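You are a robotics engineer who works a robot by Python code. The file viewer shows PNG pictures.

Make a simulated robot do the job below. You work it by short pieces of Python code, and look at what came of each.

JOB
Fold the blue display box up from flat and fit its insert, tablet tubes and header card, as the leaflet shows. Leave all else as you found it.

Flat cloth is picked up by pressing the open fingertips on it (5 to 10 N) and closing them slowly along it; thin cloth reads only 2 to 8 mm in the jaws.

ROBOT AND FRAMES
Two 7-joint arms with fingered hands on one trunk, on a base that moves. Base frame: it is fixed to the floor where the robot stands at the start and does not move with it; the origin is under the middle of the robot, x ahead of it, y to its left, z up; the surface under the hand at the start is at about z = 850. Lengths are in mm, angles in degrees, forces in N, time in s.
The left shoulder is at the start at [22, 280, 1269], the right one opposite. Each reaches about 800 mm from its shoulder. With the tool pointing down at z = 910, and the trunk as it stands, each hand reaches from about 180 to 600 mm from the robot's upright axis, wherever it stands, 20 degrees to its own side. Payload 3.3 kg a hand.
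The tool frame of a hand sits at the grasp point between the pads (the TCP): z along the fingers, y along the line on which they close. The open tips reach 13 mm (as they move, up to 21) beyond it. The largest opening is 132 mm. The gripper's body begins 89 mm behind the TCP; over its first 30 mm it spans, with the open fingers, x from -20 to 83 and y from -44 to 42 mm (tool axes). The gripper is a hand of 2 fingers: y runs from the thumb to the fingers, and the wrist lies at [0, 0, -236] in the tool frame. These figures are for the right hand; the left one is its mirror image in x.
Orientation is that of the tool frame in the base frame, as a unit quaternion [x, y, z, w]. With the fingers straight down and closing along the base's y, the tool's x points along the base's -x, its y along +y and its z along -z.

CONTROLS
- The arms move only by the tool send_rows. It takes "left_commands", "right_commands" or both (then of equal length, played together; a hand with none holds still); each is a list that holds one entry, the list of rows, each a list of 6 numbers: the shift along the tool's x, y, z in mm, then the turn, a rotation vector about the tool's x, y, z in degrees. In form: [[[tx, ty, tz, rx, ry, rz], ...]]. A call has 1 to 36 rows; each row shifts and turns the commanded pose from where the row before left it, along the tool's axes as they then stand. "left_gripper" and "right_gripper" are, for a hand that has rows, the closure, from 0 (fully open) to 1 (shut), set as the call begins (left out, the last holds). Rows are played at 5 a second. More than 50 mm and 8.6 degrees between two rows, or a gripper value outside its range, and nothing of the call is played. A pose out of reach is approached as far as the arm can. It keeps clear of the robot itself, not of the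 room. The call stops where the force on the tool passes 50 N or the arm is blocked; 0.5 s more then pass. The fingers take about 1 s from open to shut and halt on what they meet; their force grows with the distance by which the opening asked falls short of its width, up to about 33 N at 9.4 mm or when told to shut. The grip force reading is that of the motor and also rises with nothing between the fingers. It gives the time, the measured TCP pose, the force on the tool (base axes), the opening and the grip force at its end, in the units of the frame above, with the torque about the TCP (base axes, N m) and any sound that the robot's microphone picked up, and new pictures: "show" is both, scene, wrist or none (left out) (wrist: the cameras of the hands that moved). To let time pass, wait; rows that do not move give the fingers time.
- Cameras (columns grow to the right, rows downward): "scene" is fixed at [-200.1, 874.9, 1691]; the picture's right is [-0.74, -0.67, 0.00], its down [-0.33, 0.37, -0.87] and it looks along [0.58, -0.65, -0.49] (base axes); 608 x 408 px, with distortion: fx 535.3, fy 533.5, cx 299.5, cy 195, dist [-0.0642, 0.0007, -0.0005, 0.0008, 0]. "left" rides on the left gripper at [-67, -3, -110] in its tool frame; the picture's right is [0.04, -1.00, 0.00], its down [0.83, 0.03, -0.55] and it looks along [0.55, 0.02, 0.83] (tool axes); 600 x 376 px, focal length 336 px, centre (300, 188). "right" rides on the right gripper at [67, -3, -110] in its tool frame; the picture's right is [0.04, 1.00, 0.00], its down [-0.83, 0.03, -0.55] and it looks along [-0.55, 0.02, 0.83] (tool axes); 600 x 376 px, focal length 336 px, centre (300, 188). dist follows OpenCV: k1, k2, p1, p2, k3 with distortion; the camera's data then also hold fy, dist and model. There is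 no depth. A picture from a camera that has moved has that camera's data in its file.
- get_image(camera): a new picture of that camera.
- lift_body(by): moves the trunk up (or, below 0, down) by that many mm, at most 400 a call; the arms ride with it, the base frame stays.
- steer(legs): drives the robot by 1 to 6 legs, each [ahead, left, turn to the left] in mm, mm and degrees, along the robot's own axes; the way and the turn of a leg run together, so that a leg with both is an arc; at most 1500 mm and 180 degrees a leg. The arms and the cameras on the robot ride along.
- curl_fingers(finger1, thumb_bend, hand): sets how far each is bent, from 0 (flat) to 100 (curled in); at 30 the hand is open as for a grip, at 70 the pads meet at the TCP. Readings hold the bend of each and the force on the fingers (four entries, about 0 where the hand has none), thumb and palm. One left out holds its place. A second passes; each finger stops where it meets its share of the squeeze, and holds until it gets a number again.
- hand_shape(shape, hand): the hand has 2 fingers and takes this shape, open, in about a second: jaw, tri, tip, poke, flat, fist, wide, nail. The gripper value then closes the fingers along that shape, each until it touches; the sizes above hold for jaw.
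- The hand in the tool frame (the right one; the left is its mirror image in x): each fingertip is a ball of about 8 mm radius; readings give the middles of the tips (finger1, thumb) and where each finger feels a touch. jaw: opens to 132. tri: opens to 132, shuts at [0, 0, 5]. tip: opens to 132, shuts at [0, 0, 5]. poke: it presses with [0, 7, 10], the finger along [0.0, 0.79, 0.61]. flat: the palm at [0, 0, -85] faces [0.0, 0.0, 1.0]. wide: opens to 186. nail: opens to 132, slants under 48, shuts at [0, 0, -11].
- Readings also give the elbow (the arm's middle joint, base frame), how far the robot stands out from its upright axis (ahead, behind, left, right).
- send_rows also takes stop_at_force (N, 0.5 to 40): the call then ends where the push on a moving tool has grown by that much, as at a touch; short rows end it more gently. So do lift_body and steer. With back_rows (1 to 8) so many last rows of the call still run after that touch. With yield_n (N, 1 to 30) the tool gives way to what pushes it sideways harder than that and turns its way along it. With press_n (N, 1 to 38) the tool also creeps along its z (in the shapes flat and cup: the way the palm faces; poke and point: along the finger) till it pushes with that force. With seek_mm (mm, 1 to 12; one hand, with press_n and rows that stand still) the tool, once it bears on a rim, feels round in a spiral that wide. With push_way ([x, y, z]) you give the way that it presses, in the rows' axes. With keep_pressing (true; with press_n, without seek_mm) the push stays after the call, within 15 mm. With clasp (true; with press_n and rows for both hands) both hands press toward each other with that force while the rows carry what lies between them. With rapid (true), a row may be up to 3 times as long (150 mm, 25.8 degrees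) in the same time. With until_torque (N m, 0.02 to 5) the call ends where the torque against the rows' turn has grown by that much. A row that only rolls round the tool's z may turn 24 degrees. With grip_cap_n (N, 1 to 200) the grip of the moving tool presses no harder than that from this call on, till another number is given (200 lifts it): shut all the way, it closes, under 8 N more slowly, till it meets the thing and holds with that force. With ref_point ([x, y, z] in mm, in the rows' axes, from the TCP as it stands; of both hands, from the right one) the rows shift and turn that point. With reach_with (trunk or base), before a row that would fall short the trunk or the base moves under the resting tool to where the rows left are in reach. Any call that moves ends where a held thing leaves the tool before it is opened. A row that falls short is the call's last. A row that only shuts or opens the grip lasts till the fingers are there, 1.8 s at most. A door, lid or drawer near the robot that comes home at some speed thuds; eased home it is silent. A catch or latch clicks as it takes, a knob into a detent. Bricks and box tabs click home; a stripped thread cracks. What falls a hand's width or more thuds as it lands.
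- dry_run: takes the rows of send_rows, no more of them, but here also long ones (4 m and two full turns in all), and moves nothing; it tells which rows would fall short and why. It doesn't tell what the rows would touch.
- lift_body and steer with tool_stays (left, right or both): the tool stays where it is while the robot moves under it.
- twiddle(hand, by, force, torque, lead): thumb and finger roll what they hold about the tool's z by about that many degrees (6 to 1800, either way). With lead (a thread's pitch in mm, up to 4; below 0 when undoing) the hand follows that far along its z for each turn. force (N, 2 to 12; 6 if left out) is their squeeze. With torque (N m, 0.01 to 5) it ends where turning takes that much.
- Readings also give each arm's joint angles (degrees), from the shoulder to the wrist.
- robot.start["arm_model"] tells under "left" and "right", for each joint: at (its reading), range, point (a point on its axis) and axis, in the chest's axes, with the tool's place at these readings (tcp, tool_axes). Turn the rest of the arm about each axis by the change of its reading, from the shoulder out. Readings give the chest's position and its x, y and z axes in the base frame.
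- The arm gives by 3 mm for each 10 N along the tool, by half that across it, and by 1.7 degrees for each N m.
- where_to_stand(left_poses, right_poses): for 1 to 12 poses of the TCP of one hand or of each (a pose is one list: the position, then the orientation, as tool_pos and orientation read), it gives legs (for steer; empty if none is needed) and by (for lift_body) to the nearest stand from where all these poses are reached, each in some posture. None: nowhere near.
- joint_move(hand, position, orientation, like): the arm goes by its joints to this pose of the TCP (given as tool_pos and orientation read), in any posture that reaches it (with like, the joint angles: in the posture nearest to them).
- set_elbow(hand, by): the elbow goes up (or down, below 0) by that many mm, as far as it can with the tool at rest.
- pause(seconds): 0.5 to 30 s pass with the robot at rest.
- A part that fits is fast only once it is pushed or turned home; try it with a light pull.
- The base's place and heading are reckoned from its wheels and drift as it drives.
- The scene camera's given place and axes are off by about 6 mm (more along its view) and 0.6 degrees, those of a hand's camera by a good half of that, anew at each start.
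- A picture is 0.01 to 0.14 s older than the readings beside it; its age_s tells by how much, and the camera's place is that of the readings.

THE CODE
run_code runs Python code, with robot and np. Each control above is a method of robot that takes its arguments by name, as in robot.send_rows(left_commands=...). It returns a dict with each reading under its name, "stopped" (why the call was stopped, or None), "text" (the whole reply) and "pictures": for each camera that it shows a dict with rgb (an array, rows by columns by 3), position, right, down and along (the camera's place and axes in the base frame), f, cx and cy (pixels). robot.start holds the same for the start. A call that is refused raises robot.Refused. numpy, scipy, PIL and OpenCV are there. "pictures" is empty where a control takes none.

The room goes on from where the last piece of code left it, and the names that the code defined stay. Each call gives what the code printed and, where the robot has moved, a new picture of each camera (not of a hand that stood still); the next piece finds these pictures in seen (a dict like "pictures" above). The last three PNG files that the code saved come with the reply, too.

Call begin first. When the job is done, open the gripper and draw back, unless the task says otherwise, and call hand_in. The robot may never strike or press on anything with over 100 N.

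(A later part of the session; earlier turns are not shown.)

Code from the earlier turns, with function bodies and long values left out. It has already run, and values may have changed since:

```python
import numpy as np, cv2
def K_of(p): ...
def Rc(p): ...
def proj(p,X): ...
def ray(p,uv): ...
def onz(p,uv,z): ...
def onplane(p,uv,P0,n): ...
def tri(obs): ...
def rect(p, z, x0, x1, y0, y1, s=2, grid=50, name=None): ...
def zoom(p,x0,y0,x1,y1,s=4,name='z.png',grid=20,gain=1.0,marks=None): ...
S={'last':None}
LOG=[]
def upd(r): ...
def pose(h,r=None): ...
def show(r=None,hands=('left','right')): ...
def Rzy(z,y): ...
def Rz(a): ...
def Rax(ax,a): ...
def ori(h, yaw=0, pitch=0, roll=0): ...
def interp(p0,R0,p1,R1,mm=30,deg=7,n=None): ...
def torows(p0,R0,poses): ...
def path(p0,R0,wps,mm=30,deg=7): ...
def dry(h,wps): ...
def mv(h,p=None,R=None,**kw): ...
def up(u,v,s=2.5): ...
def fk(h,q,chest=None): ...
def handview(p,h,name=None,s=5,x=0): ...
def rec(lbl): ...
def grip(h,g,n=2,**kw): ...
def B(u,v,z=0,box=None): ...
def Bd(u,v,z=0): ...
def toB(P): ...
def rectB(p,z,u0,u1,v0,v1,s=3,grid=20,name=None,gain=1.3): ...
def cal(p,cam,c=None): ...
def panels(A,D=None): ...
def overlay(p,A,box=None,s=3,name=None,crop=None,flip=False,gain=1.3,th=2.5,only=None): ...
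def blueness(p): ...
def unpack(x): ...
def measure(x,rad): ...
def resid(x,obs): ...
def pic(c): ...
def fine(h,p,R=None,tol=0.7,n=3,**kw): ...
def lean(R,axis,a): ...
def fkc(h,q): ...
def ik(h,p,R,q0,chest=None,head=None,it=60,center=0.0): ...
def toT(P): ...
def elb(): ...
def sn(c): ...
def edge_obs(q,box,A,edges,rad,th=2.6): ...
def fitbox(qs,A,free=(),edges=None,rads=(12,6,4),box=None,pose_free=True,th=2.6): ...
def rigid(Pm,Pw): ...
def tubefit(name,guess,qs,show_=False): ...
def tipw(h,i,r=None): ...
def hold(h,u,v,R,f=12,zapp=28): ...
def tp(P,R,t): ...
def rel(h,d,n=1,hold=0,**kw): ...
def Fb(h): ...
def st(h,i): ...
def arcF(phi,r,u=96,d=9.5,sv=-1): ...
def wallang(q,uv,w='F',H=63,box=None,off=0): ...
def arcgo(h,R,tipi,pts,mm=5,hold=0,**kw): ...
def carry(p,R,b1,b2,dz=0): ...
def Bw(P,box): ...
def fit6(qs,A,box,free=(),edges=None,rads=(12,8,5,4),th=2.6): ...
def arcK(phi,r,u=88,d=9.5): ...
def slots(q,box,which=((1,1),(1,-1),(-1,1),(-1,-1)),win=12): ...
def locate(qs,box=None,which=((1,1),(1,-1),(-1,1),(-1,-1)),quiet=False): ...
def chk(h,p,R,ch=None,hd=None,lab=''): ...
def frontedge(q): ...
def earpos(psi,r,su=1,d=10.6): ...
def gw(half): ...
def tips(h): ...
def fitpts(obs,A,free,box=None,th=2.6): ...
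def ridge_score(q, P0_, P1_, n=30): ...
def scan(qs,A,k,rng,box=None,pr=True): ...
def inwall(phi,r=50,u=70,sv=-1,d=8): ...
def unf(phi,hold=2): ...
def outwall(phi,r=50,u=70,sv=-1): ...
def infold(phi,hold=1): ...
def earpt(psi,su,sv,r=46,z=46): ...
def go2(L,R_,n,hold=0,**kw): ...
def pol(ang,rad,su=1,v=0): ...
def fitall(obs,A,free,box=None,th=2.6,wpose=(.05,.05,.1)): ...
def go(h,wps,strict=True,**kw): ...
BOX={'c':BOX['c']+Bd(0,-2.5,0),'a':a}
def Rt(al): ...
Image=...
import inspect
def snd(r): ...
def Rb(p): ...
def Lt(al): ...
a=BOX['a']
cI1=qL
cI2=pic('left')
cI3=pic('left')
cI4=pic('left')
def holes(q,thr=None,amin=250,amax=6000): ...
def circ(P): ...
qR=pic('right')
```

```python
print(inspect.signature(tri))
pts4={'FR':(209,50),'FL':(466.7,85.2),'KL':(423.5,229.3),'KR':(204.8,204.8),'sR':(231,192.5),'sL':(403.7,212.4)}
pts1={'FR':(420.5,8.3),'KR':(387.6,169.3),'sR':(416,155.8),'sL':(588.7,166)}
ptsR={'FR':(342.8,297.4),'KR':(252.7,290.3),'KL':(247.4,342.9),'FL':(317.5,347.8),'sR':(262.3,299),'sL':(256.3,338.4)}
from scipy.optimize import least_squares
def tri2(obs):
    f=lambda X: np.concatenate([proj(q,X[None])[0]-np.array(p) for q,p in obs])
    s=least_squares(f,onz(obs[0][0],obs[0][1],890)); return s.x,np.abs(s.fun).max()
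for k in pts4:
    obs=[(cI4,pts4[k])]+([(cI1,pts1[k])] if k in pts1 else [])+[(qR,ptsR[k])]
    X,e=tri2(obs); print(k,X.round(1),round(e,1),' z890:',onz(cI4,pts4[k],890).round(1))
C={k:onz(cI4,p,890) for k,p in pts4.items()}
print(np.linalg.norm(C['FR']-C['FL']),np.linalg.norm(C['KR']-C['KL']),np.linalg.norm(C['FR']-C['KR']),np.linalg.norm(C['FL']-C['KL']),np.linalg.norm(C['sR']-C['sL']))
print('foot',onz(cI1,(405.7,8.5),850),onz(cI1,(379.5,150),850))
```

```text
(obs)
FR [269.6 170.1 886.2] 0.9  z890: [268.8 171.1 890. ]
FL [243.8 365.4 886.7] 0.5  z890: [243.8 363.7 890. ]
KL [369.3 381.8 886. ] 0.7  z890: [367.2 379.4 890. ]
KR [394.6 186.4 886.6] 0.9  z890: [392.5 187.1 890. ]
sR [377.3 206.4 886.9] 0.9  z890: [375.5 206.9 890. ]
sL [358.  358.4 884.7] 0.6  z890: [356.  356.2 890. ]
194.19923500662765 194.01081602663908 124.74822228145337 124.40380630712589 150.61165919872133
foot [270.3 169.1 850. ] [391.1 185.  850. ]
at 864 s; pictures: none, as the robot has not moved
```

```python
ZI=886.5
def insfit(q,z=ZI,thr=None):
    out=[]
    for c in holes(q,thr):
        P=np.array([onz(q,p,z) for p in c[::4]])[:,:2]; out.append(np.r_[circ(P)])
    return out
def circ3(P):
    c,d=circ(P); return np.r_[c,d]
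def insfit(q,z=ZI,thr=None): return np.array([circ3(np.array([onz(q,p,z) for p in c[::4]])[:,:2]) for c in holes(q,thr)])
C={k:onz(cI4,p,ZI) for k,p in pts4.items()}
cen=np.mean([C[k] for k in ('FR','FL','KL','KR')],0); d=(C['FL']-C['FR']+C['KL']-C['KR']); ai=np.degrees(np.arctan2(-d[0],d[1]))
INS={'c':np.r_[cen[:2],850],'a':ai}; print(INS)
def toF(P,F):
    t=np.radians(F['a']); d=np.array(P,float)[:2]-F['c'][:2]; return np.array([-np.sin(t)*d[0]+np.cos(t)*d[1],np.cos(t)*d[0]+np.sin(t)*d[1]])
def frF(u,v,z,F):
    t=np.radians(F['a']); return F['c']+np.array([-np.sin(t)*u+np.cos(t)*v,np.cos(t)*u+np.sin(t)*v,z])
for k in C: print(k,toF(C[k],INS).round(1))
for q in (cI2,cI3,cI4,cI1):
    print([ (toF(h,INS).round(1).tolist(),round(h[2],1)) for h in insfit(q)])
print(onz(cI4,(300,198.6),ZI)-onz(cI4,(300,202.6),ZI))
for z in (33,115): 
    for pit in (0,): chk('left',frF(0,10,z,INS),ori('left',ai,pit),lab='ins'); chk('left',B(0,10,z),ori('left',a,pit),lab='box')
```

```text
{'c': array([318.9, 275.8, 850. ]), 'a': np.float64(7.4469767085491405)}
FR [-98.2 -63.2]
FL [ 98.5 -63. ]
KL [98.1 63. ]
KR [-98.4  63.2]
sR [-76.3  48.7]
sL [76.3 48.7]
[([-70.4, 11.9], np.float64(28.4)), ([-24.1, 11.9], np.float64(28.5)), ([22.1, 11.9], np.float64(28.5)), ([68.4, 11.9], np.float64(28.4)), ([-70.3, -35.3], np.float64(28.4)), ([-24.1, -35.2], np.float64(28.6)), ([22.0, -35.2], np.float64(28.5)), ([68.3, -35.3], np.float64(28.6))]
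[([-69.9, 11.0], np.float64(28.6)), ([-23.6, 10.9], np.float64(28.6)), ([22.5, 11.1], np.float64(28.6)), ([68.7, 11.0], np.float64(28.5)), ([-69.8, -36.2], np.float64(28.6)), ([-23.6, -36.1], np.float64(28.8)), ([22.5, -36.1], np.float64(28.7)), ([68.8, -36.1], np.float64(28.7))]
[([69.4, 11.1], np.float64(28.7)), ([23.2, 11.0], np.float64(28.8)), ([-23.1, 11.0], np.float64(28.8)), ([-69.1, 11.0], np.float64(28.7)), ([69.4, -36.0], np.float64(28.9)), ([23.2, -36.1], np.float64(28.8)), ([-23.0, -36.2], np.float64(28.9)), ([-69.0, -36.2], np.float64(28.9))]
[([21.8, 11.2], np.float64(28.7)), ([-23.8, 11.2], np.float64(28.8)), ([-69.8, 11.2], np.float64(28.3)), ([21.9, -35.5], np.float64(28.7)), ([-23.8, -35.5], np.float64(29.0)), ([-69.6, -35.6], np.float64(28.5))]
[-3.7 -1.   0. ]
ins left [  92   60 -121  133  -67  -19   85] err 0.0 m 11 elbowT [ 457.  314. 1268.] wristT [ 431.  133. 1186.]
box left [  94   -3 -118   91  -62    3  114] err 0.0 m 20 elbowT [ 428.   12. 1281.] wristT [ 362. -153. 1190.]
ins left [ 117   60 -127  144  -72   -3   94] err 0.0 m 0 elbowT [ 447.  322. 1335.] wristT [ 411.  135. 1272.]
box left [ 109   -2 -117   99  -60   14  121] err 0.0 m 21 elbowT [ 421.   22. 1359.] wristT [ 351. -144. 1270.]
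at 864 s; pictures: none, as the robot has not moved
```

```python
r=go('left',[(np.array([340,255,1030]),ori('left',7,-5))],quiet=True)
r=upd(robot.lift_body(by=45,tool_stays='both')); print(r['stopped']); elb()
r=go('left',[(B(0,-10,185),ori('left',a,-15))],quiet=True); elb(); print(S['last']['left_joint angles'])
cT1=pic('left')
rectB(cT1,65.6,-130,130,-90,90,s=4.5,name='z1.png',gain=1.8,grid=10);
qR=pic('right'); rectB(qR,65.6,-130,130,-90,90,s=4.5,name='z2.png',gain=1.8,grid=10);
```

```text
None
  elbows T: L [ 445.4  275.3 1440.4] R [ 152.2 -461.4 1395.4] base [49.6, -30.6, -7.7] chest [56.6, -28.9, 1323.0]
  elbows T: L [ 435.4   45.2 1404.4] R [ 150.5 -461.1 1393.8] base [49.6, -30.6, -7.7] chest [59.0, -31.5, 1324.4]
[107.7, 3.6, -113.6, 94.0, -60.1, 29.3, 113.4]
at 869 s; pictures: scene, left, z1.png, z2.png
```

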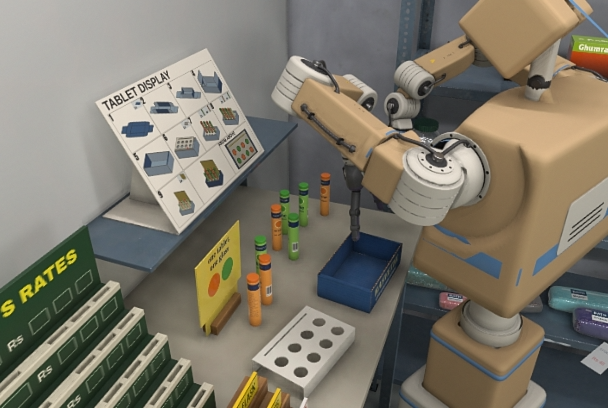

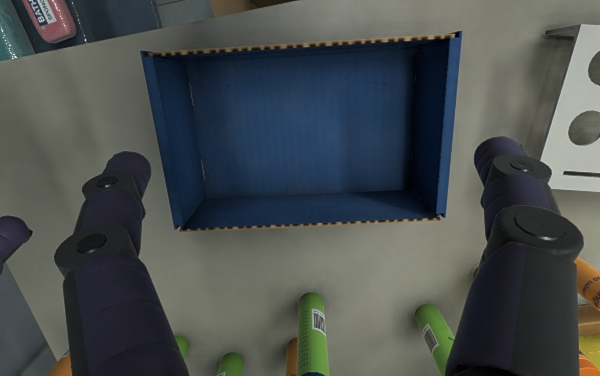

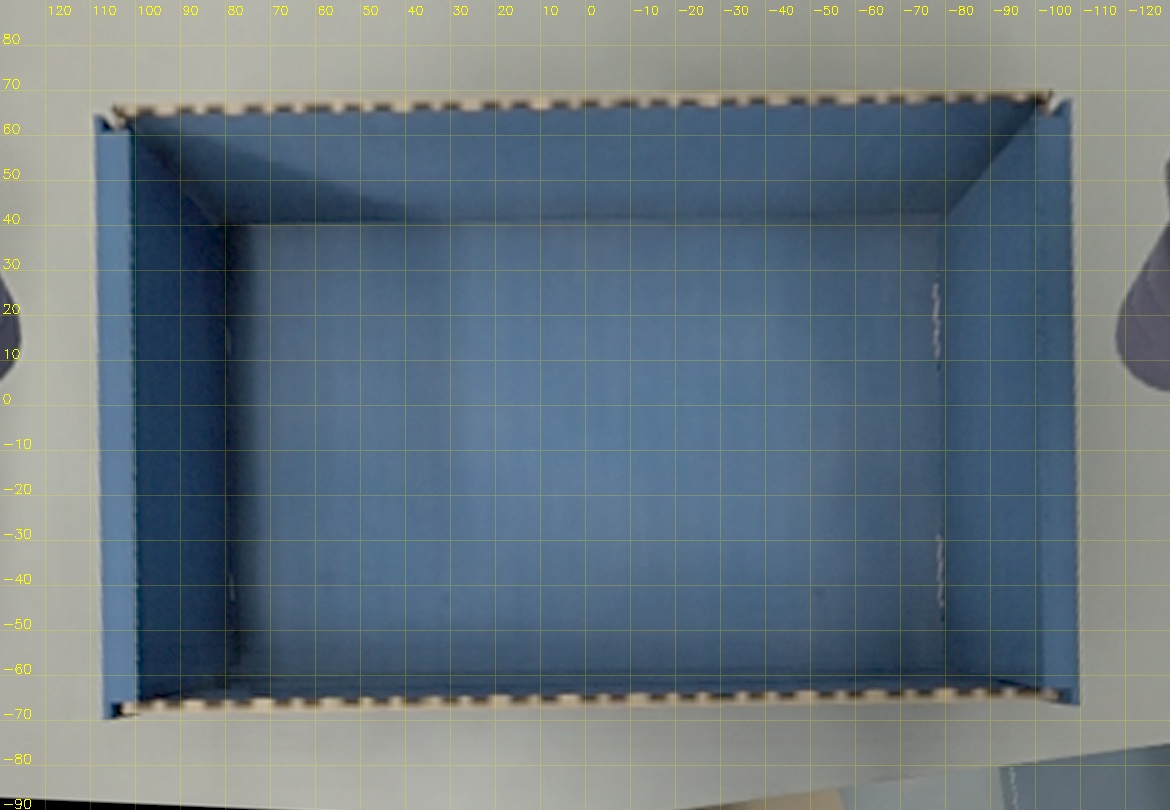

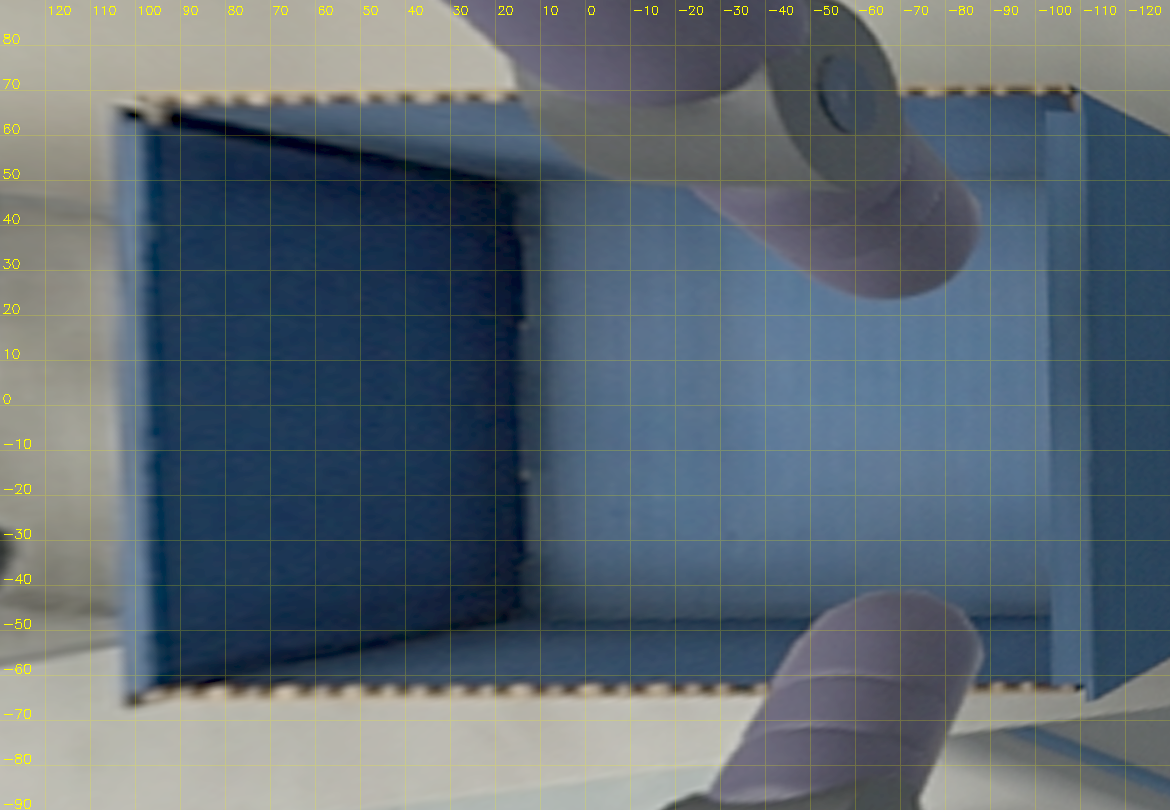

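```python
BOX['c']=B(-0.5,0.55,0); BOX['a']+=0.9; a=BOX['a']; print(BOX)
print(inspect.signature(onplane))
def intool(q,h,px,x):
    p,R=pose(h); d=q['along']+q['right']*(px[0]-q['cx'])/q['f']+q['down']*(px[1]-q['cy'])/q['f']
    o=R.inv().apply(np.array(q['position'])-p); d=R.inv().apply(d); return o+d*(x-o[0])/d[0]
for k in ('along','right','down','position'): cT1[k]=np.array(cT1[k])
for px in [(107,182),(90,242),(521,166),(532,225)]: print(intool(cT1,'left',px,-11).round(1))
r=go('left',[(B(120,0,170),ori('left',10,-5)),(frF(0,11.1,130,INS),ori('left',INS['a'],0))],quiet=True,grip=0.07); elb(); print(S['last']['left_joint angles'],S['last']['left_fingertips'])
r=go('left',[(frF(0,11.1,75,INS),ori('left',INS['a'],0))],quiet=True); print(fine('left',frF(0,11.1,75,INS),ori('left',INS['a'],0)))
q=pic('left')
print([ (toF(h,INS).round(1).tolist(),float(round(h[2],1))) for h in insfit(q)])
print(toF(tipw('left',0),INS),toF(tipw('left',1),INS))
```

```text
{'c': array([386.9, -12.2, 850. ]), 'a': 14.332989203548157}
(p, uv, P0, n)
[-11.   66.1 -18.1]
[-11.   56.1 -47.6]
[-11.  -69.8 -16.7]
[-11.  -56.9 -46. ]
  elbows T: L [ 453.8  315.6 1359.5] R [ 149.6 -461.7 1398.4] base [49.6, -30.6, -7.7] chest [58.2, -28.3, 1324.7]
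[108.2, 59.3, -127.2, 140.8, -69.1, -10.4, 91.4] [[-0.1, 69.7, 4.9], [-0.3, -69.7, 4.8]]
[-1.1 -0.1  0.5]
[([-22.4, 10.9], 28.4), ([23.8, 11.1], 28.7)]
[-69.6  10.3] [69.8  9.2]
at 875 s; pictures: scene, left
```

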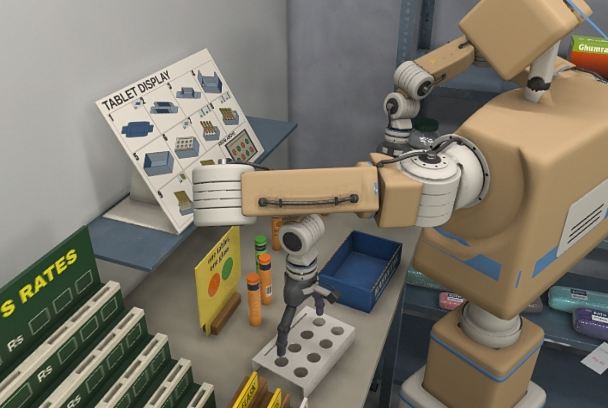

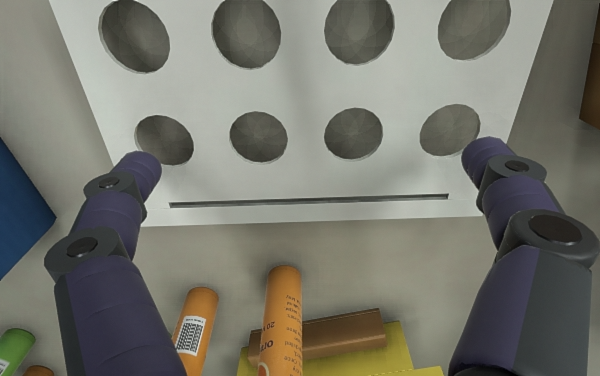

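```python
RI=ori('left',INS['a'],0)
r=go('left',[(frF(0.5,11.5,55,INS),RI)],quiet=True,mm=10); print(fine('left',frF(0.5,11.3,55,INS),RI))
r=go('left',[(frF(0.5,11.3,34.5,INS),RI)],quiet=True,mm=4,stop_at_force=3); snd(r); print(r['left_force'],pose('left')[0],toF(tipw('left',0),INS),toF(tipw('left',1),INS),tipw('left',0)[2],tipw('left',1)[2])
if not r['stopped']:
    r=grip('left',0.5,n=6,grip_cap_n=9); snd(r); show(r,('left',)); print(r['left_fingertips'],r['left_touch'],r['left_finger forces'])
```

```text
[ 0.3 -0.3  0.2]
[-0.1, 0.2, -0.5] [330.8 277.8 884.6] [-69.3  12.1] [70.1 11.6] 879.5789603794615 879.9194875870307
t 880.4 stopped: None {}
  left [329.9 276.  883.8] y [0.13, -0.99, -0.0] z [0.0, 0.0, -1.0] F [0.6, 0.6, 0.0] w 99.3 g 9.3 J [83, 57, -122, 127, -60, -25, 79]
[[0.3, 56.9, 4.8], [0.8, -59.5, 5.3]] [[-0.4, 54.3, -6.4], [0.1, -55.1, -4.3]] [8.0, 0.0, 0.1, 0.1, 8.4, 0.1]
at 880 s; pictures: scene, left
```

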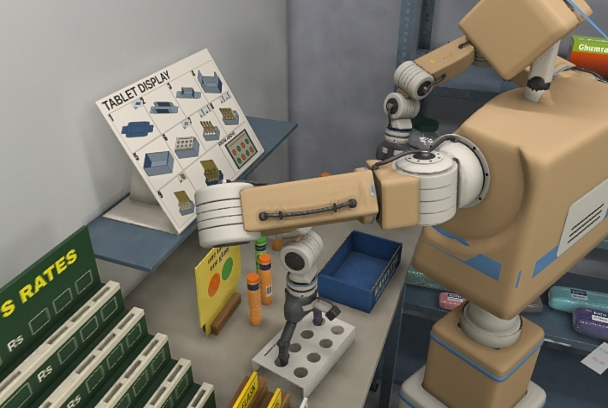

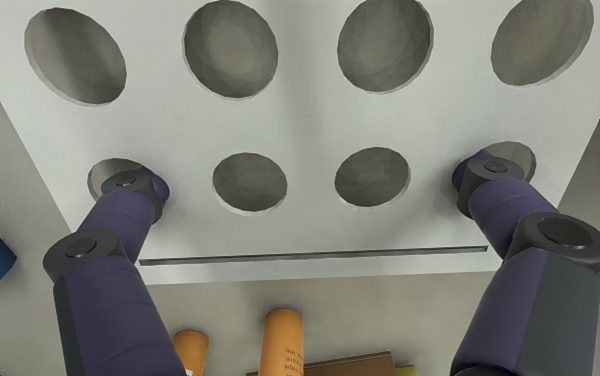

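```python
from scipy.spatial.transform import Rotation as Rot
from scipy import ndimage as ndi
HU=[69.3,23.1,-23.1,-69.3]; HV=[11.1,-36.0]
def insmodel(edges=True,skip=()):
    P=[];N=[]   # local: x=v, y=u
    for j,v in enumerate(HV):
        for i,u in enumerate(HU):
            if (j,i) in skip: continue
            for t in np.arange(0,360,12):
                d=np.array([np.cos(np.radians(t)),np.sin(np.radians(t)),0]); P.append(np.array([v,u,0])+14.35*d); N.append(-d)
    for u in np.arange(-72,73,6):
        P.append([48.7-1.8,u,0]); N.append([1,0,0])
    if edges:
        for u in np.arange(-94,95,6):
            P.append([63.1,u,0]); N.append([1,0,0]); P.append([-63.1,u,0]); N.append([-1,0,0])
        for v in np.arange(-60,61,6):
            P.append([v,98.25,0]); N.append([0,1,0]); P.append([v,-98.25,0]); N.append([0,-1,0])
    return np.array(P,float),np.array(N,float)
def edge_pts(q,c,R,P,N,rad):
    g=cv2.cvtColor(q['rgb'],cv2.COLOR_RGB2GRAY).astype(float); sat=q['rgb'].max(2).astype(float)-q['rgb'].min(2)
    X=c+R.apply(P); uv=proj(q,X); Tn=R.apply(np.cross([0,0,1],N)); t=proj(q,X+.5*Tn)-uv; t/=np.linalg.norm(t,axis=1)[:,None]; n=np.c_[t[:,1],-t[:,0]]
    n*=np.sign(np.sum((proj(q,X+.5*R.apply(N))-uv)*n,1))[:,None]
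    s=np.arange(-rad-2,rad+2.01,.25); out=[]
    for k in range(len(P)):
        pp=uv[k]+s[:,None]*n[k]
        if not np.isfinite(pp).all() or pp.min()<1 or pp[:,0].max()>g.shape[1]-2 or pp[:,1].max()>g.shape[0]-2: continue
        pr=ndi.map_coordinates(g,pp[:,::-1].T,order=1); sa=ndi.map_coordinates(sat,pp[:4,::-1].T,order=1).mean()
        l0=pr[:4].mean()
        if l0<110 or sa>28: continue
        gr=-np.gradient(ndi.gaussian_filter1d(pr,2))*4
        pk=[i for i in range(5,len(s)-5) if gr[i]>=gr[i-1] and gr[i]>gr[i+1] and gr[i]>max(6,.3*gr.max())]
        if not pk: continue
        i=pk[0]; den=gr[i-1]-2*gr[i]+gr[i+1]; off=.5*(gr[i-1]-gr[i+1])/den if den else 0
        out.append((k,uv[k]+(s[i]+.25*off)*n[k],n[k]))
    return out
def fitins(qs,c,R,rads=(9,5,3,2),fix=None,skip=(),edges=True,pr=True):
    P,N=insmodel(edges,skip); x=np.zeros(6); c=np.array(c,float)
    w=np.array([.02,.02,.02,.02,.02,.02]); 
    if fix: w[list(fix)]=100
    def un(x): return c+x[:3],Rot.from_rotvec(np.radians(x[3:]))*R
    def res(x,O):
        c2,R2=un(x); rr=[]
        for q,o in zip(qs,O):
            if o: rr+=list(np.sum((proj(q,c2+R2.apply(P[[k for k,_,_ in o]]))-np.array([p for _,p,_ in o]))*np.array([n for _,_,n in o]),1))
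        return np.r_[rr,x*w]
    for rad in rads:
        O=[edge_pts(q,*un(x),P,N,rad) for q in qs]; x=least_squares(res,x,args=(O,),loss='cauchy',f_scale=.7).x
    n=sum(map(len,O)); rr=res(x,O)[:n]; c2,R2=un(x)
    if pr: print('insfit n',[len(o) for o in O],'med',round(float(np.median(np.abs(rr))),2),'c',c2.round(1),'ypr',R2.as_euler('ZYX',degrees=True).round(2))
    return c2,R2
def ovins(q,c,R,name,s=2):
    im=cv2.resize(q['rgb'],None,fx=s,fy=s,interpolation=cv2.INTER_CUBIC); P,N=insmodel()
    for p in proj(q,c+R.apply(P)):
        if np.isfinite(p).all() and abs(p).max()<2000: cv2.circle(im,tuple(int(v) for v in ((p+.5)*s-.5).round()),1,(255,0,0),-1)
    Image.fromarray(im).save(name)
c0=np.r_[INS['c'][:2],ZI]; R0=Rot.from_euler('z',INS['a'],degrees=True)
for qq in (cI2,cI3,cI4,q): fitins([qq],c0,R0)
q1=pic('left'); c1,R1=fitins([q1],c0,R0,skip=((0,0),(0,3)))
r=rel('left',[0,0,15],n=3,hold=1); snd(r); print(r['left_force'],r['left_touch'])
q2=pic('left'); c2,R2=fitins([q2],c1+[0,0,15],R1,skip=((0,0),(0,3))); ovins(q2,c2,R2,'z1.png')
p,R=pose('left'); print(p,R.inv().apply(c2-p))
```

```text
insfit n [350] med 0.32 c [319.8 274.9 886.9] ypr [ 7.4 -0.5 -0.1]
insfit n [371] med 0.36 c [318.8 275.2 886.9] ypr [ 7.4 -0.4 -0.1]
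insfit n [371] med 0.34 c [318.7 275.9 886.7] ypr [ 7.4 -0.4 -0.2]
insfit n [273] med 0.31 c [318.7 276.4 887.1] ypr [ 7.4 -0.1 -0.1]
insfit n [202] med 0.37 c [318.4 276.2 888.4] ypr [ 7.5 -0.1 -1.1]
[-0.1, 0.0, -1.3] [[0.5, 54.4, -5.5], [-0.2, -54.7, -5.1]]
insfit n [204] med 0.32 c [319.  276.7 905.8] ypr [ 7.5 -1.6 -1.5]
[329.4 277.2 900.1] [-10.4  -0.9  -5.7]
at 881 s; pictures: scene, left, z1.png
```

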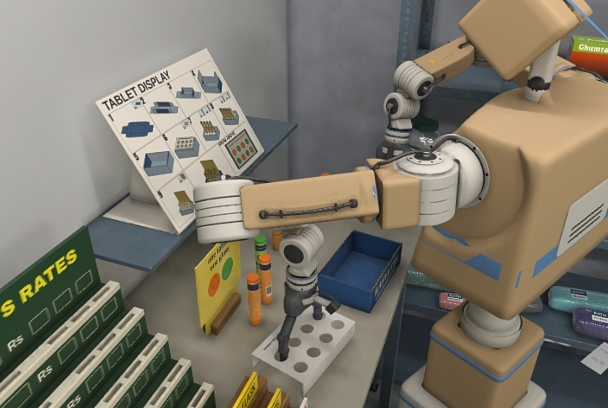

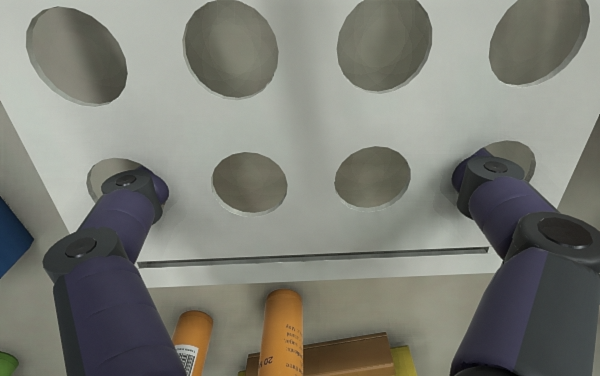

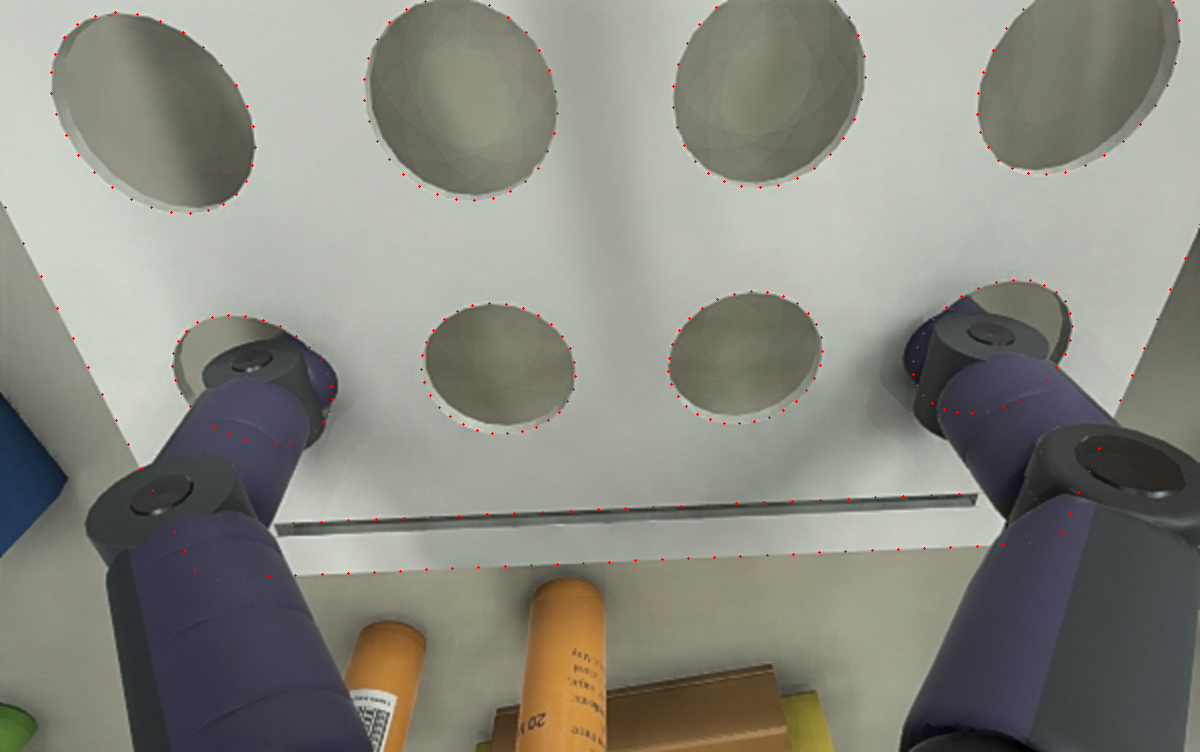

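```python
def sethand(h,c,R):
    p,Rh=pose(h); S['obj']=(Rh.inv().apply(c-p),Rh.inv()*R)
def objpose(h):
    p,Rh=pose(h); t,Ro=S['obj']; return p+Rh.apply(t),Rh*Ro
def forobj(c,R):
    t,Ro=S['obj']; Rh=R*Ro.inv(); return (np.array(c)-Rh.apply(t),Rh)
def RB(pitch=0,roll=0,dy=0): return Rot.from_euler('ZYX',[BOX['a']+dy,pitch,roll],degrees=True)
sethand('left',c2,R2)
r=go('left',[forobj(c2+[0,0,30],R2),forobj(c2+[8,-25,65],Rot.from_euler('z',8,degrees=True)),forobj(B(120,0,121),RB(dy=-3)),forobj(B(0,0,116),RB())],quiet=True,mm=14,resume=False); snd(r); elb()
print(fine('left',*forobj(B(0,0,114),RB())))
q2=pic('left'); c2,R2=fitins([q2],*objpose('left'),skip=((0,0),(0,3))); sethand('left',c2,R2); print(S['obj'][0],toB(c2))
qR=pic('right'); cr,Rr=fitins([qR],c2,R2,skip=((0,0),(0,3))); print(toB(cr)); ovins(qR,cr,Rr,'z1.png')
```

```text
elbows T: L [ 431.4   17.9 1334.5] R [ 155.5 -462.7 1395.9] base [49.6, -30.6, -7.7] chest [58.6, -32.1, 1328.9]
[-0.1  0.4 -0.5]
insfit n [166] med 0.3 c [386.  -11.5 966.4] ypr [14.6 -2.5 -4.2]
[-11.1  -1.6  -8.6] [  1.   -0.7 116.4]
insfit n [219] med 0.22 c [386.6 -10.5 966.8] ypr [14.3 -2.5 -4.2]
[  1.8   0.2 116.8]
at 888 s; pictures: scene, left, z1.png
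```

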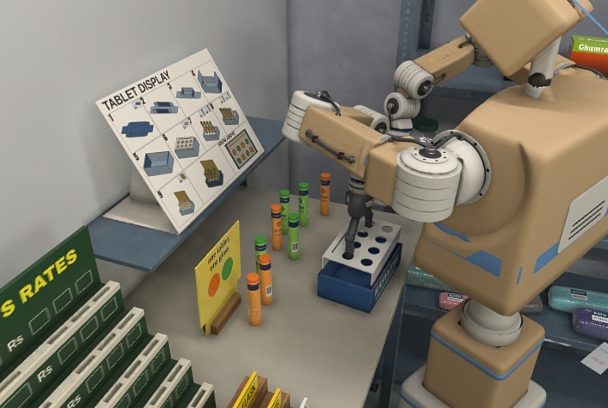

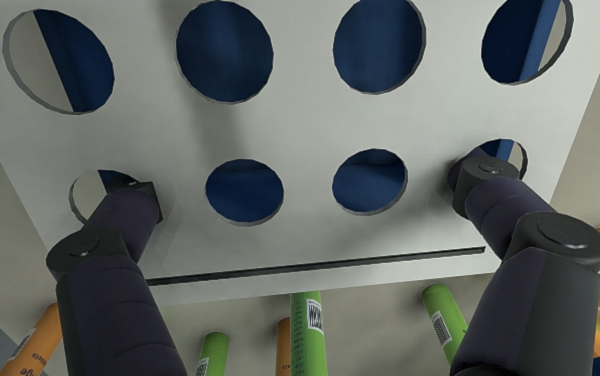

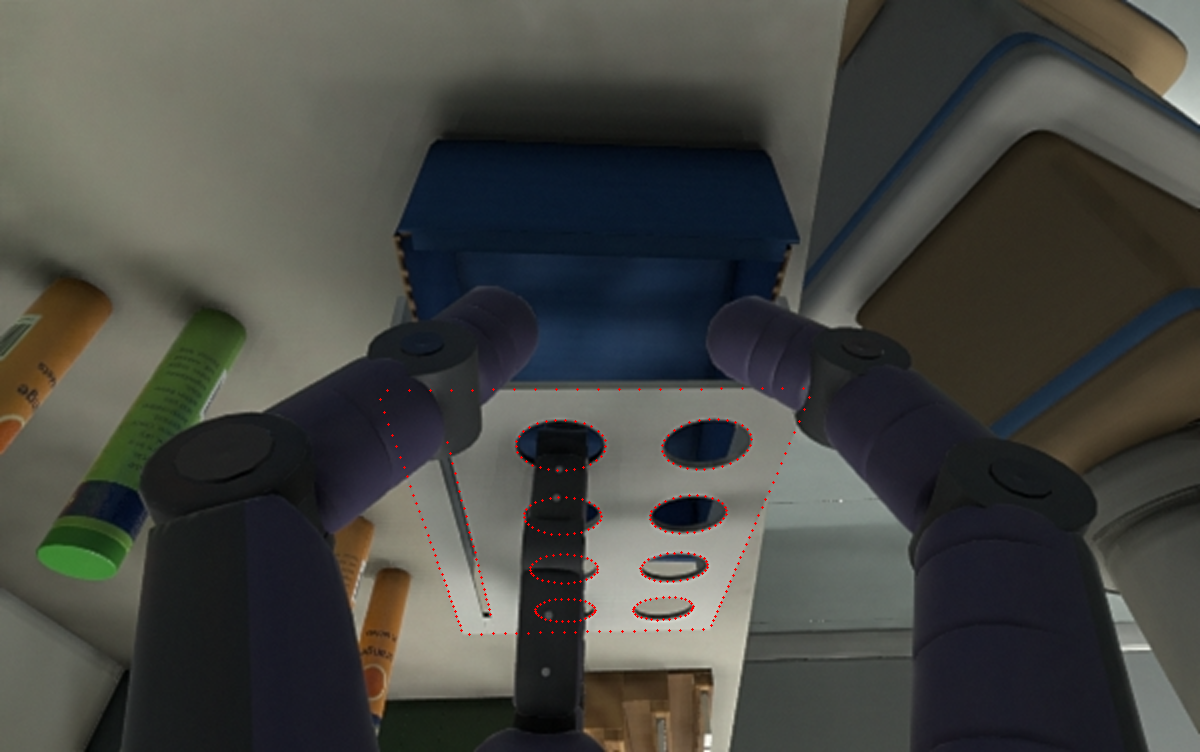

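```python
r=grip('right',0.1,n=3)
def refit(use_right=True,pr=True):
    q2=pic('left'); c2,R2=fitins([q2],*objpose('left'),skip=((0,0),(0,3)),pr=False); sethand('left',c2,R2)
    feet=[toB(c2+R2.apply([sv*63.1,su*98.25,-36.8])).round(1).tolist() for sv in (-1,1) for su in (1,-1)]
    print('ins',toB(c2),(R2.as_euler('ZYX',degrees=True)-[BOX['a'],0,0]).round(1),'feet FL FR KL KR',feet,'F',Fb('left')); return c2,R2
def byfoot(v,z,pitch,u=0):
    R=RB(pitch); return forobj(B(u,v,z)-R.apply([-63.1,0,-36.8]),R)
r=go('left',[byfoot(-60.5,73,-5)],quiet=True,mm=5,deg=2,resume=False); refit()
print(fine('left',*byfoot(-60.5,71,-5))); refit()
qR=pic('right'); zoom(qR,170,60,430,260,s=4,name='z1.png',gain=1.6)
```

```text
ins [ -0.1  -0.9 116.7] [-0.1 -5.   0.3] feet FL FR KL KR [[98.4, -60.5, 75.1], [-98.1, -60.6, 74.0], [98.3, 65.2, 86.1], [-98.2, 65.2, 84.9]] F [-0.1 -0.4 -0.3]
[-0.4 -1.1 -1.5]
ins [ -0.8  -1.9 110.8] [-0.2 -5.2  0.1] feet FL FR KL KR [[97.7, -61.1, 68.7], [-98.8, -61.7, 68.2], [97.3, 64.6, 80.0], [-99.2, 63.9, 79.6]] F [-0.6  0.2  0.5]
at 893 s; pictures: scene, right, left, z1.png
```

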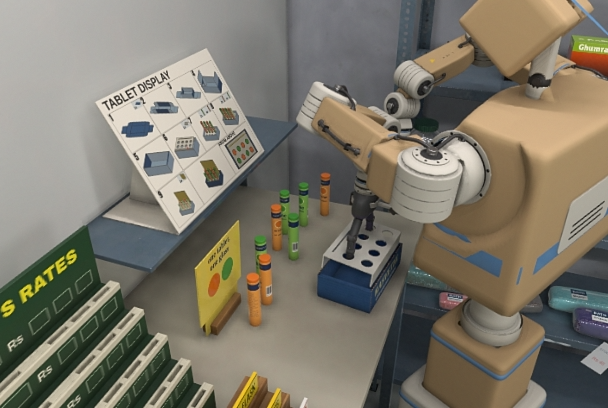

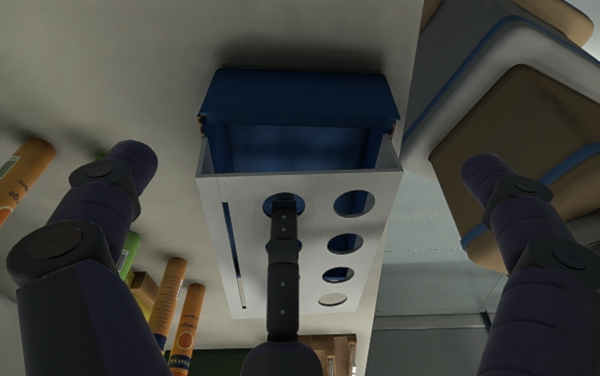

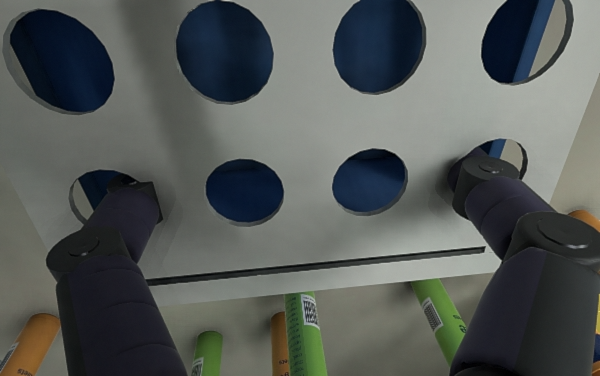

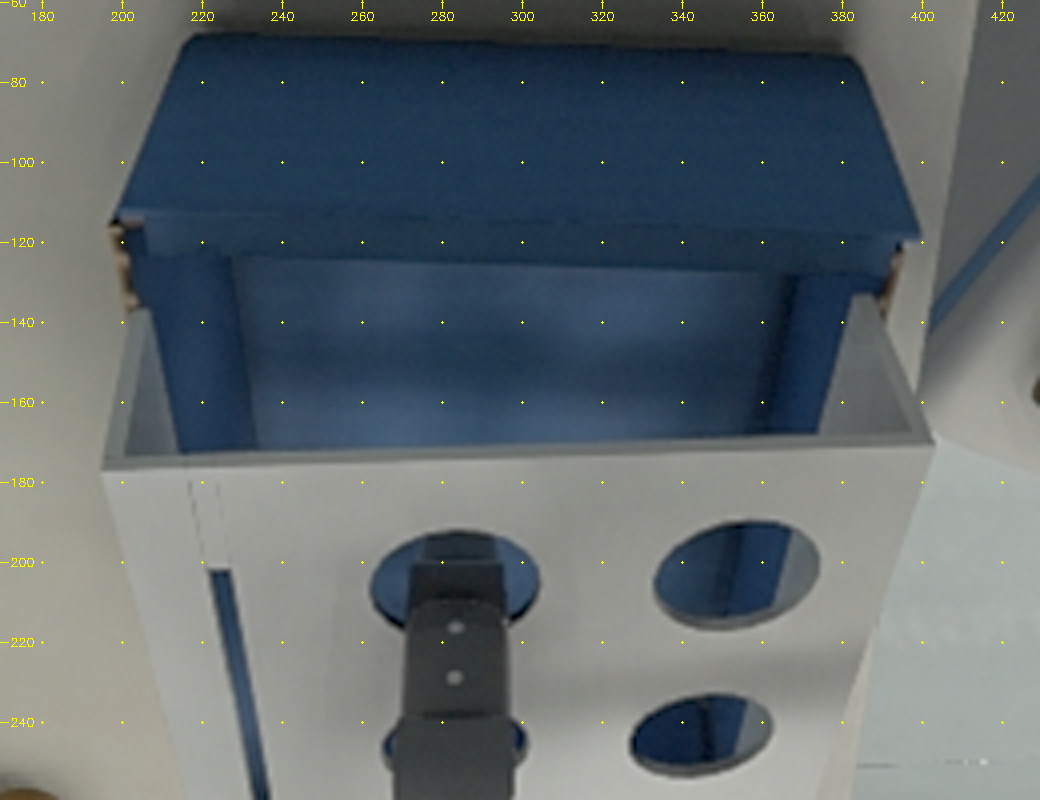

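```python
r=go('left',[byfoot(-61,60,-5,0.3)],quiet=True,mm=2,deg=2,resume=False,stop_at_force=2.5); snd(r); refit()
if not r['stopped']:
    r=go('left',[byfoot(-63.8,59,-4.5,0.3)],quiet=True,mm=1,deg=2,resume=False,stop_at_force=2.5,hold=1); snd(r); refit()
qR=pic('right'); zoom(qR,170,60,430,260,s=4,name='z1.png',gain=1.6)
```

```text
ins [  3.    0.7 102.5] [-0.1 -4.8  0.1] feet FL FR KL KR [[101.5, -58.9, 60.8], [-95.0, -59.3, 60.4], [101.2, 66.8, 71.3], [-95.3, 66.4, 70.9]] F [-0.3 -0.2  0.9]
ins [ -2.2  -3.1 100.1] [-0.2 -4.7 -0.1] feet FL FR KL KR [[96.1, -62.6, 58.0], [-100.4, -63.3, 58.5], [95.7, 63.2, 68.4], [-100.8, 62.5, 68.9]] F [-0.3 -0.2  0.8]
at 896 s; pictures: scene, left, z1.png
```

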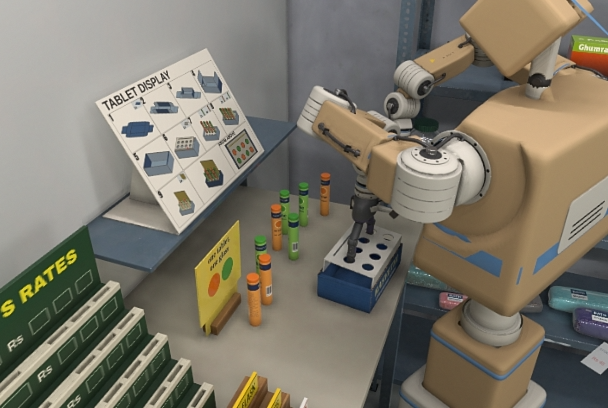

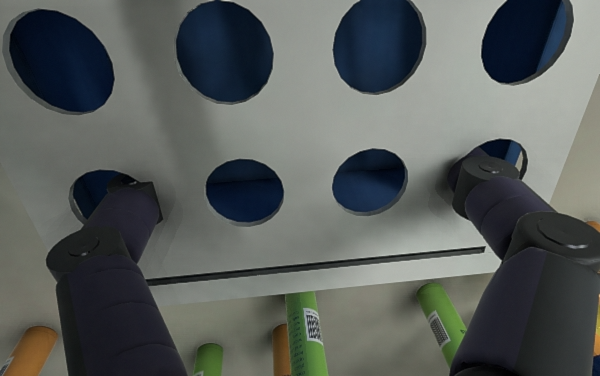

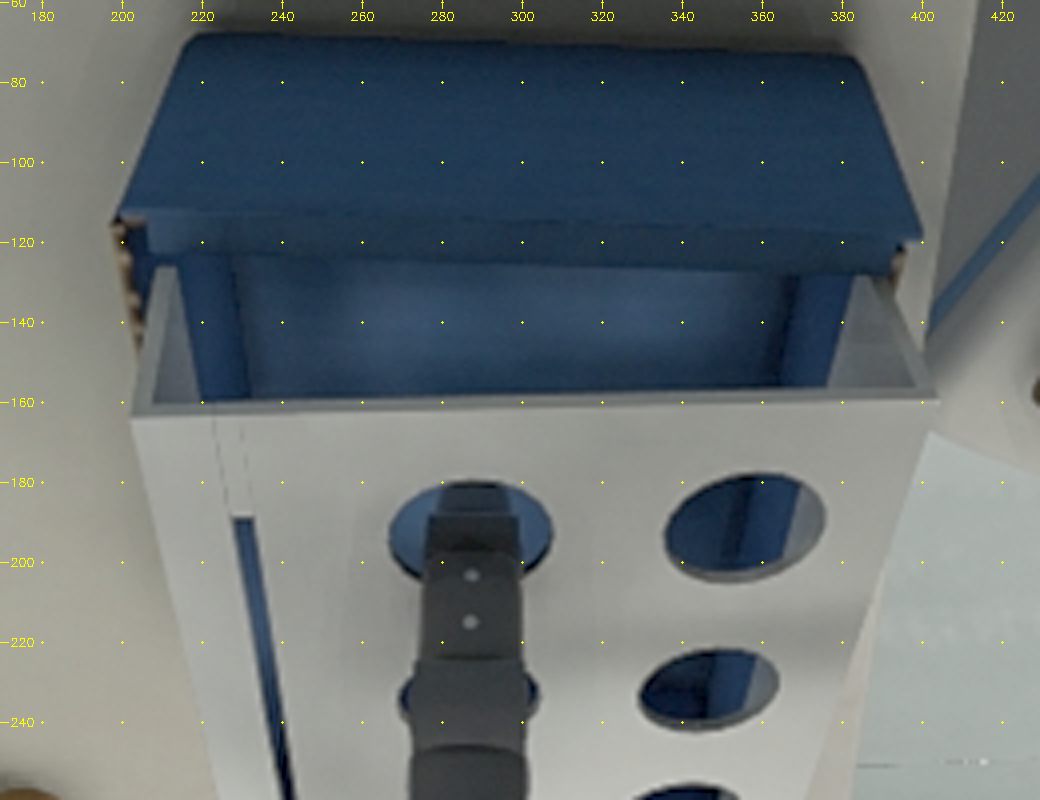

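```python
print(fine('left',*byfoot(-63.3,58,-4.3,0.2),n=2)); refit()
r=go('left',[byfoot(-63.5,55,-1.5,0.2)],quiet=True,mm=1.5,deg=.7,resume=False,stop_at_force=2.5,hold=1); snd(r); c2,R2=refit()
if not r['stopped']:
    r=go('left',[forobj(B(0.2,0,80),RB())],quiet=True,mm=2.5,deg=.7,resume=False,stop_at_force=3,hold=1); snd(r); c2,R2=refit()
qR=pic('right'); zoom(qR,170,60,430,260,s=4,name='z1.png',gain=1.6)
```

```text
[ 1.1  0.7 -0.2]
ins [ 2.1 -3.2 97.4] [ 0.  -4.6  0.2] feet FL FR KL KR [[100.4, -63.2, 55.9], [-96.1, -63.0, 55.3], [100.5, 62.6, 66.1], [-96.0, 62.8, 65.5]] F [-0.2  0.4 -1.3]
ins [-1.2 -0.5 93.8] [ 0.  -1.7 -0. ] feet FL FR KL KR [[97.0, -62.5, 55.1], [-99.5, -62.4, 55.2], [97.1, 63.6, 58.8], [-99.4, 63.8, 58.9]] F [-0.4  0.7 -1.1]
ins [-0.3 -1.3 80.5] [ 0.   0.  -0.1] feet FL FR KL KR [[97.9, -64.4, 43.6], [-98.6, -64.3, 43.9], [98.0, 61.8, 43.6], [-98.5, 61.9, 43.9]] F [0.1 0.2 0.6]
at 901 s; pictures: scene, left, z1.png
```

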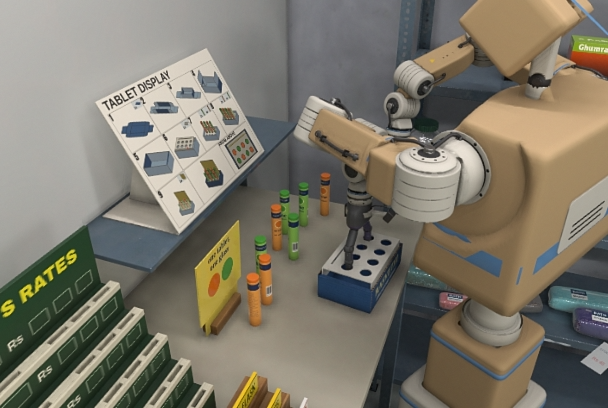

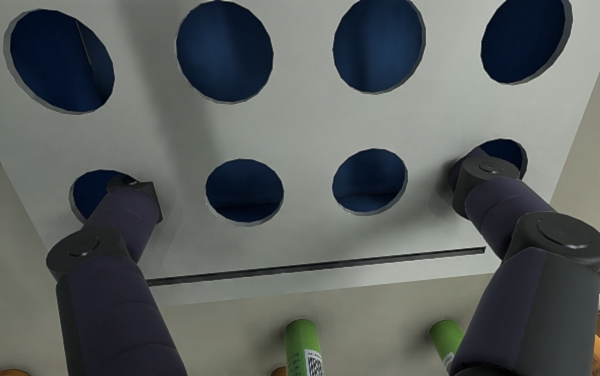

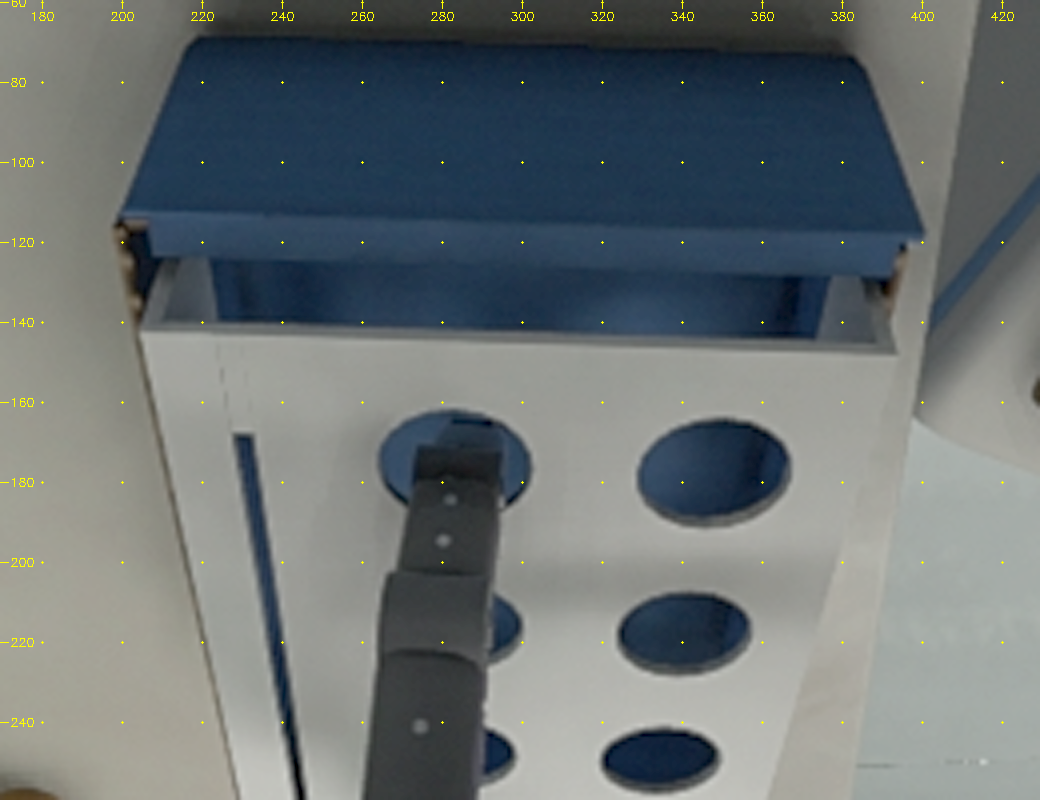

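```python
r=go('left',[forobj(B(0,-0.6,37),RB())],quiet=True,mm=3,deg=.7,resume=False,stop_at_force=3.5,hold=1); snd(r); c2,R2=refit(); print(r['left_finger forces'],r['left_fingertips'])
```

```text
>> stopped in row 16 (left hand): the force on the tool changed by as much as was asked; the commanded pose now lies on the row's line, as far along as the tool got
ins [-1.7  2.5 41.9] [ 0.2 -0.1 -0.3] feet FL FR KL KR [[96.3, -60.8, 4.5], [-100.2, -60.3, 5.4], [96.6, 65.4, 4.8], [-99.9, 65.9, 5.7]] F [ 1.  -0.5  1.3]
[10.0, 0.1, 0.0, 0.0, 10.1, 0.0] [[0.5, 52.7, 5.1], [-0.1, -58.7, 5.6]]
at 904 s; pictures: scene, left
```

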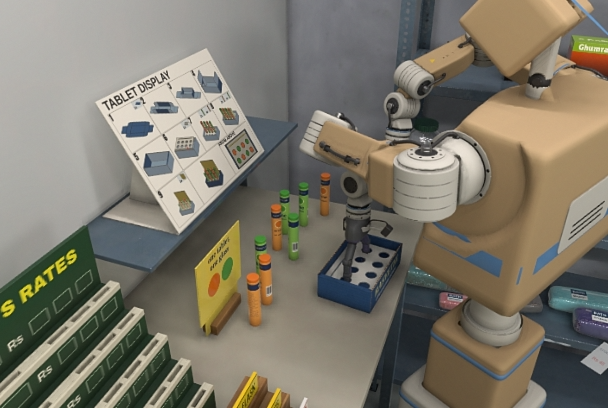

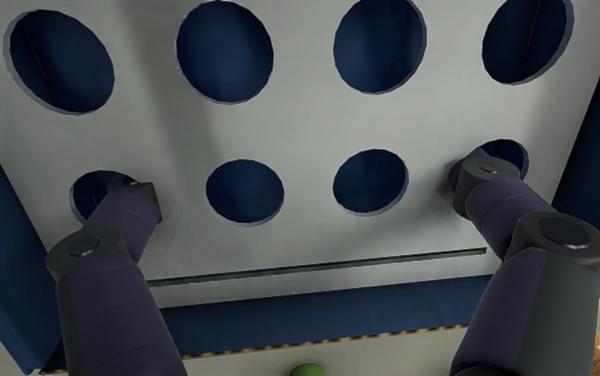

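```python
r=rel('left',[0,0,-3],n=3,hold=1,stop_at_force=4); snd(r); c2,R2=refit()
r=grip('left',0.10,n=5); snd(r); print(r['left_finger forces'],r['left_fingertips'],Fb('left'))
r=rel('left',[0,0,30],n=6,stop_at_force=3); snd(r)
r=go('left',[(B(0,0,170),ori('left',a,-12))],quiet=True,grip=0.0)
q=pic('left'); cI,RI_=fitins([q],B(0,0,39.5),RB()); print(toB(cI)); ovins(q,cI,RI_,'z1.png')
```

```text
>> stopped in row 4 (left hand): the force on the tool changed by as much as was asked; the commanded pose now lies on the row's line, as far along as the tool got
ins [-1.5  2.7 41.7] [ 0.2 -0.1 -0.1] feet FL FR KL KR [[96.6, -60.6, 4.6], [-99.9, -60.0, 4.8], [97.0, 65.6, 4.9], [-99.5, 66.2, 5.1]] F [-0.2 -1.9  1.6]
[0.0, 0.1, 0.1, 0.1, 0.1, 0.0] [[0.5, 67.5, 6.3], [-0.4, -68.0, 5.7]] [0.  0.7 0. ]
insfit n [278] med 0.47 c [388.2 -12.4 888.3] ypr [14.4 -0.9  0.7]
[-0.4  1.3 38.3]
at 911 s; pictures: scene, left, z1.png
```

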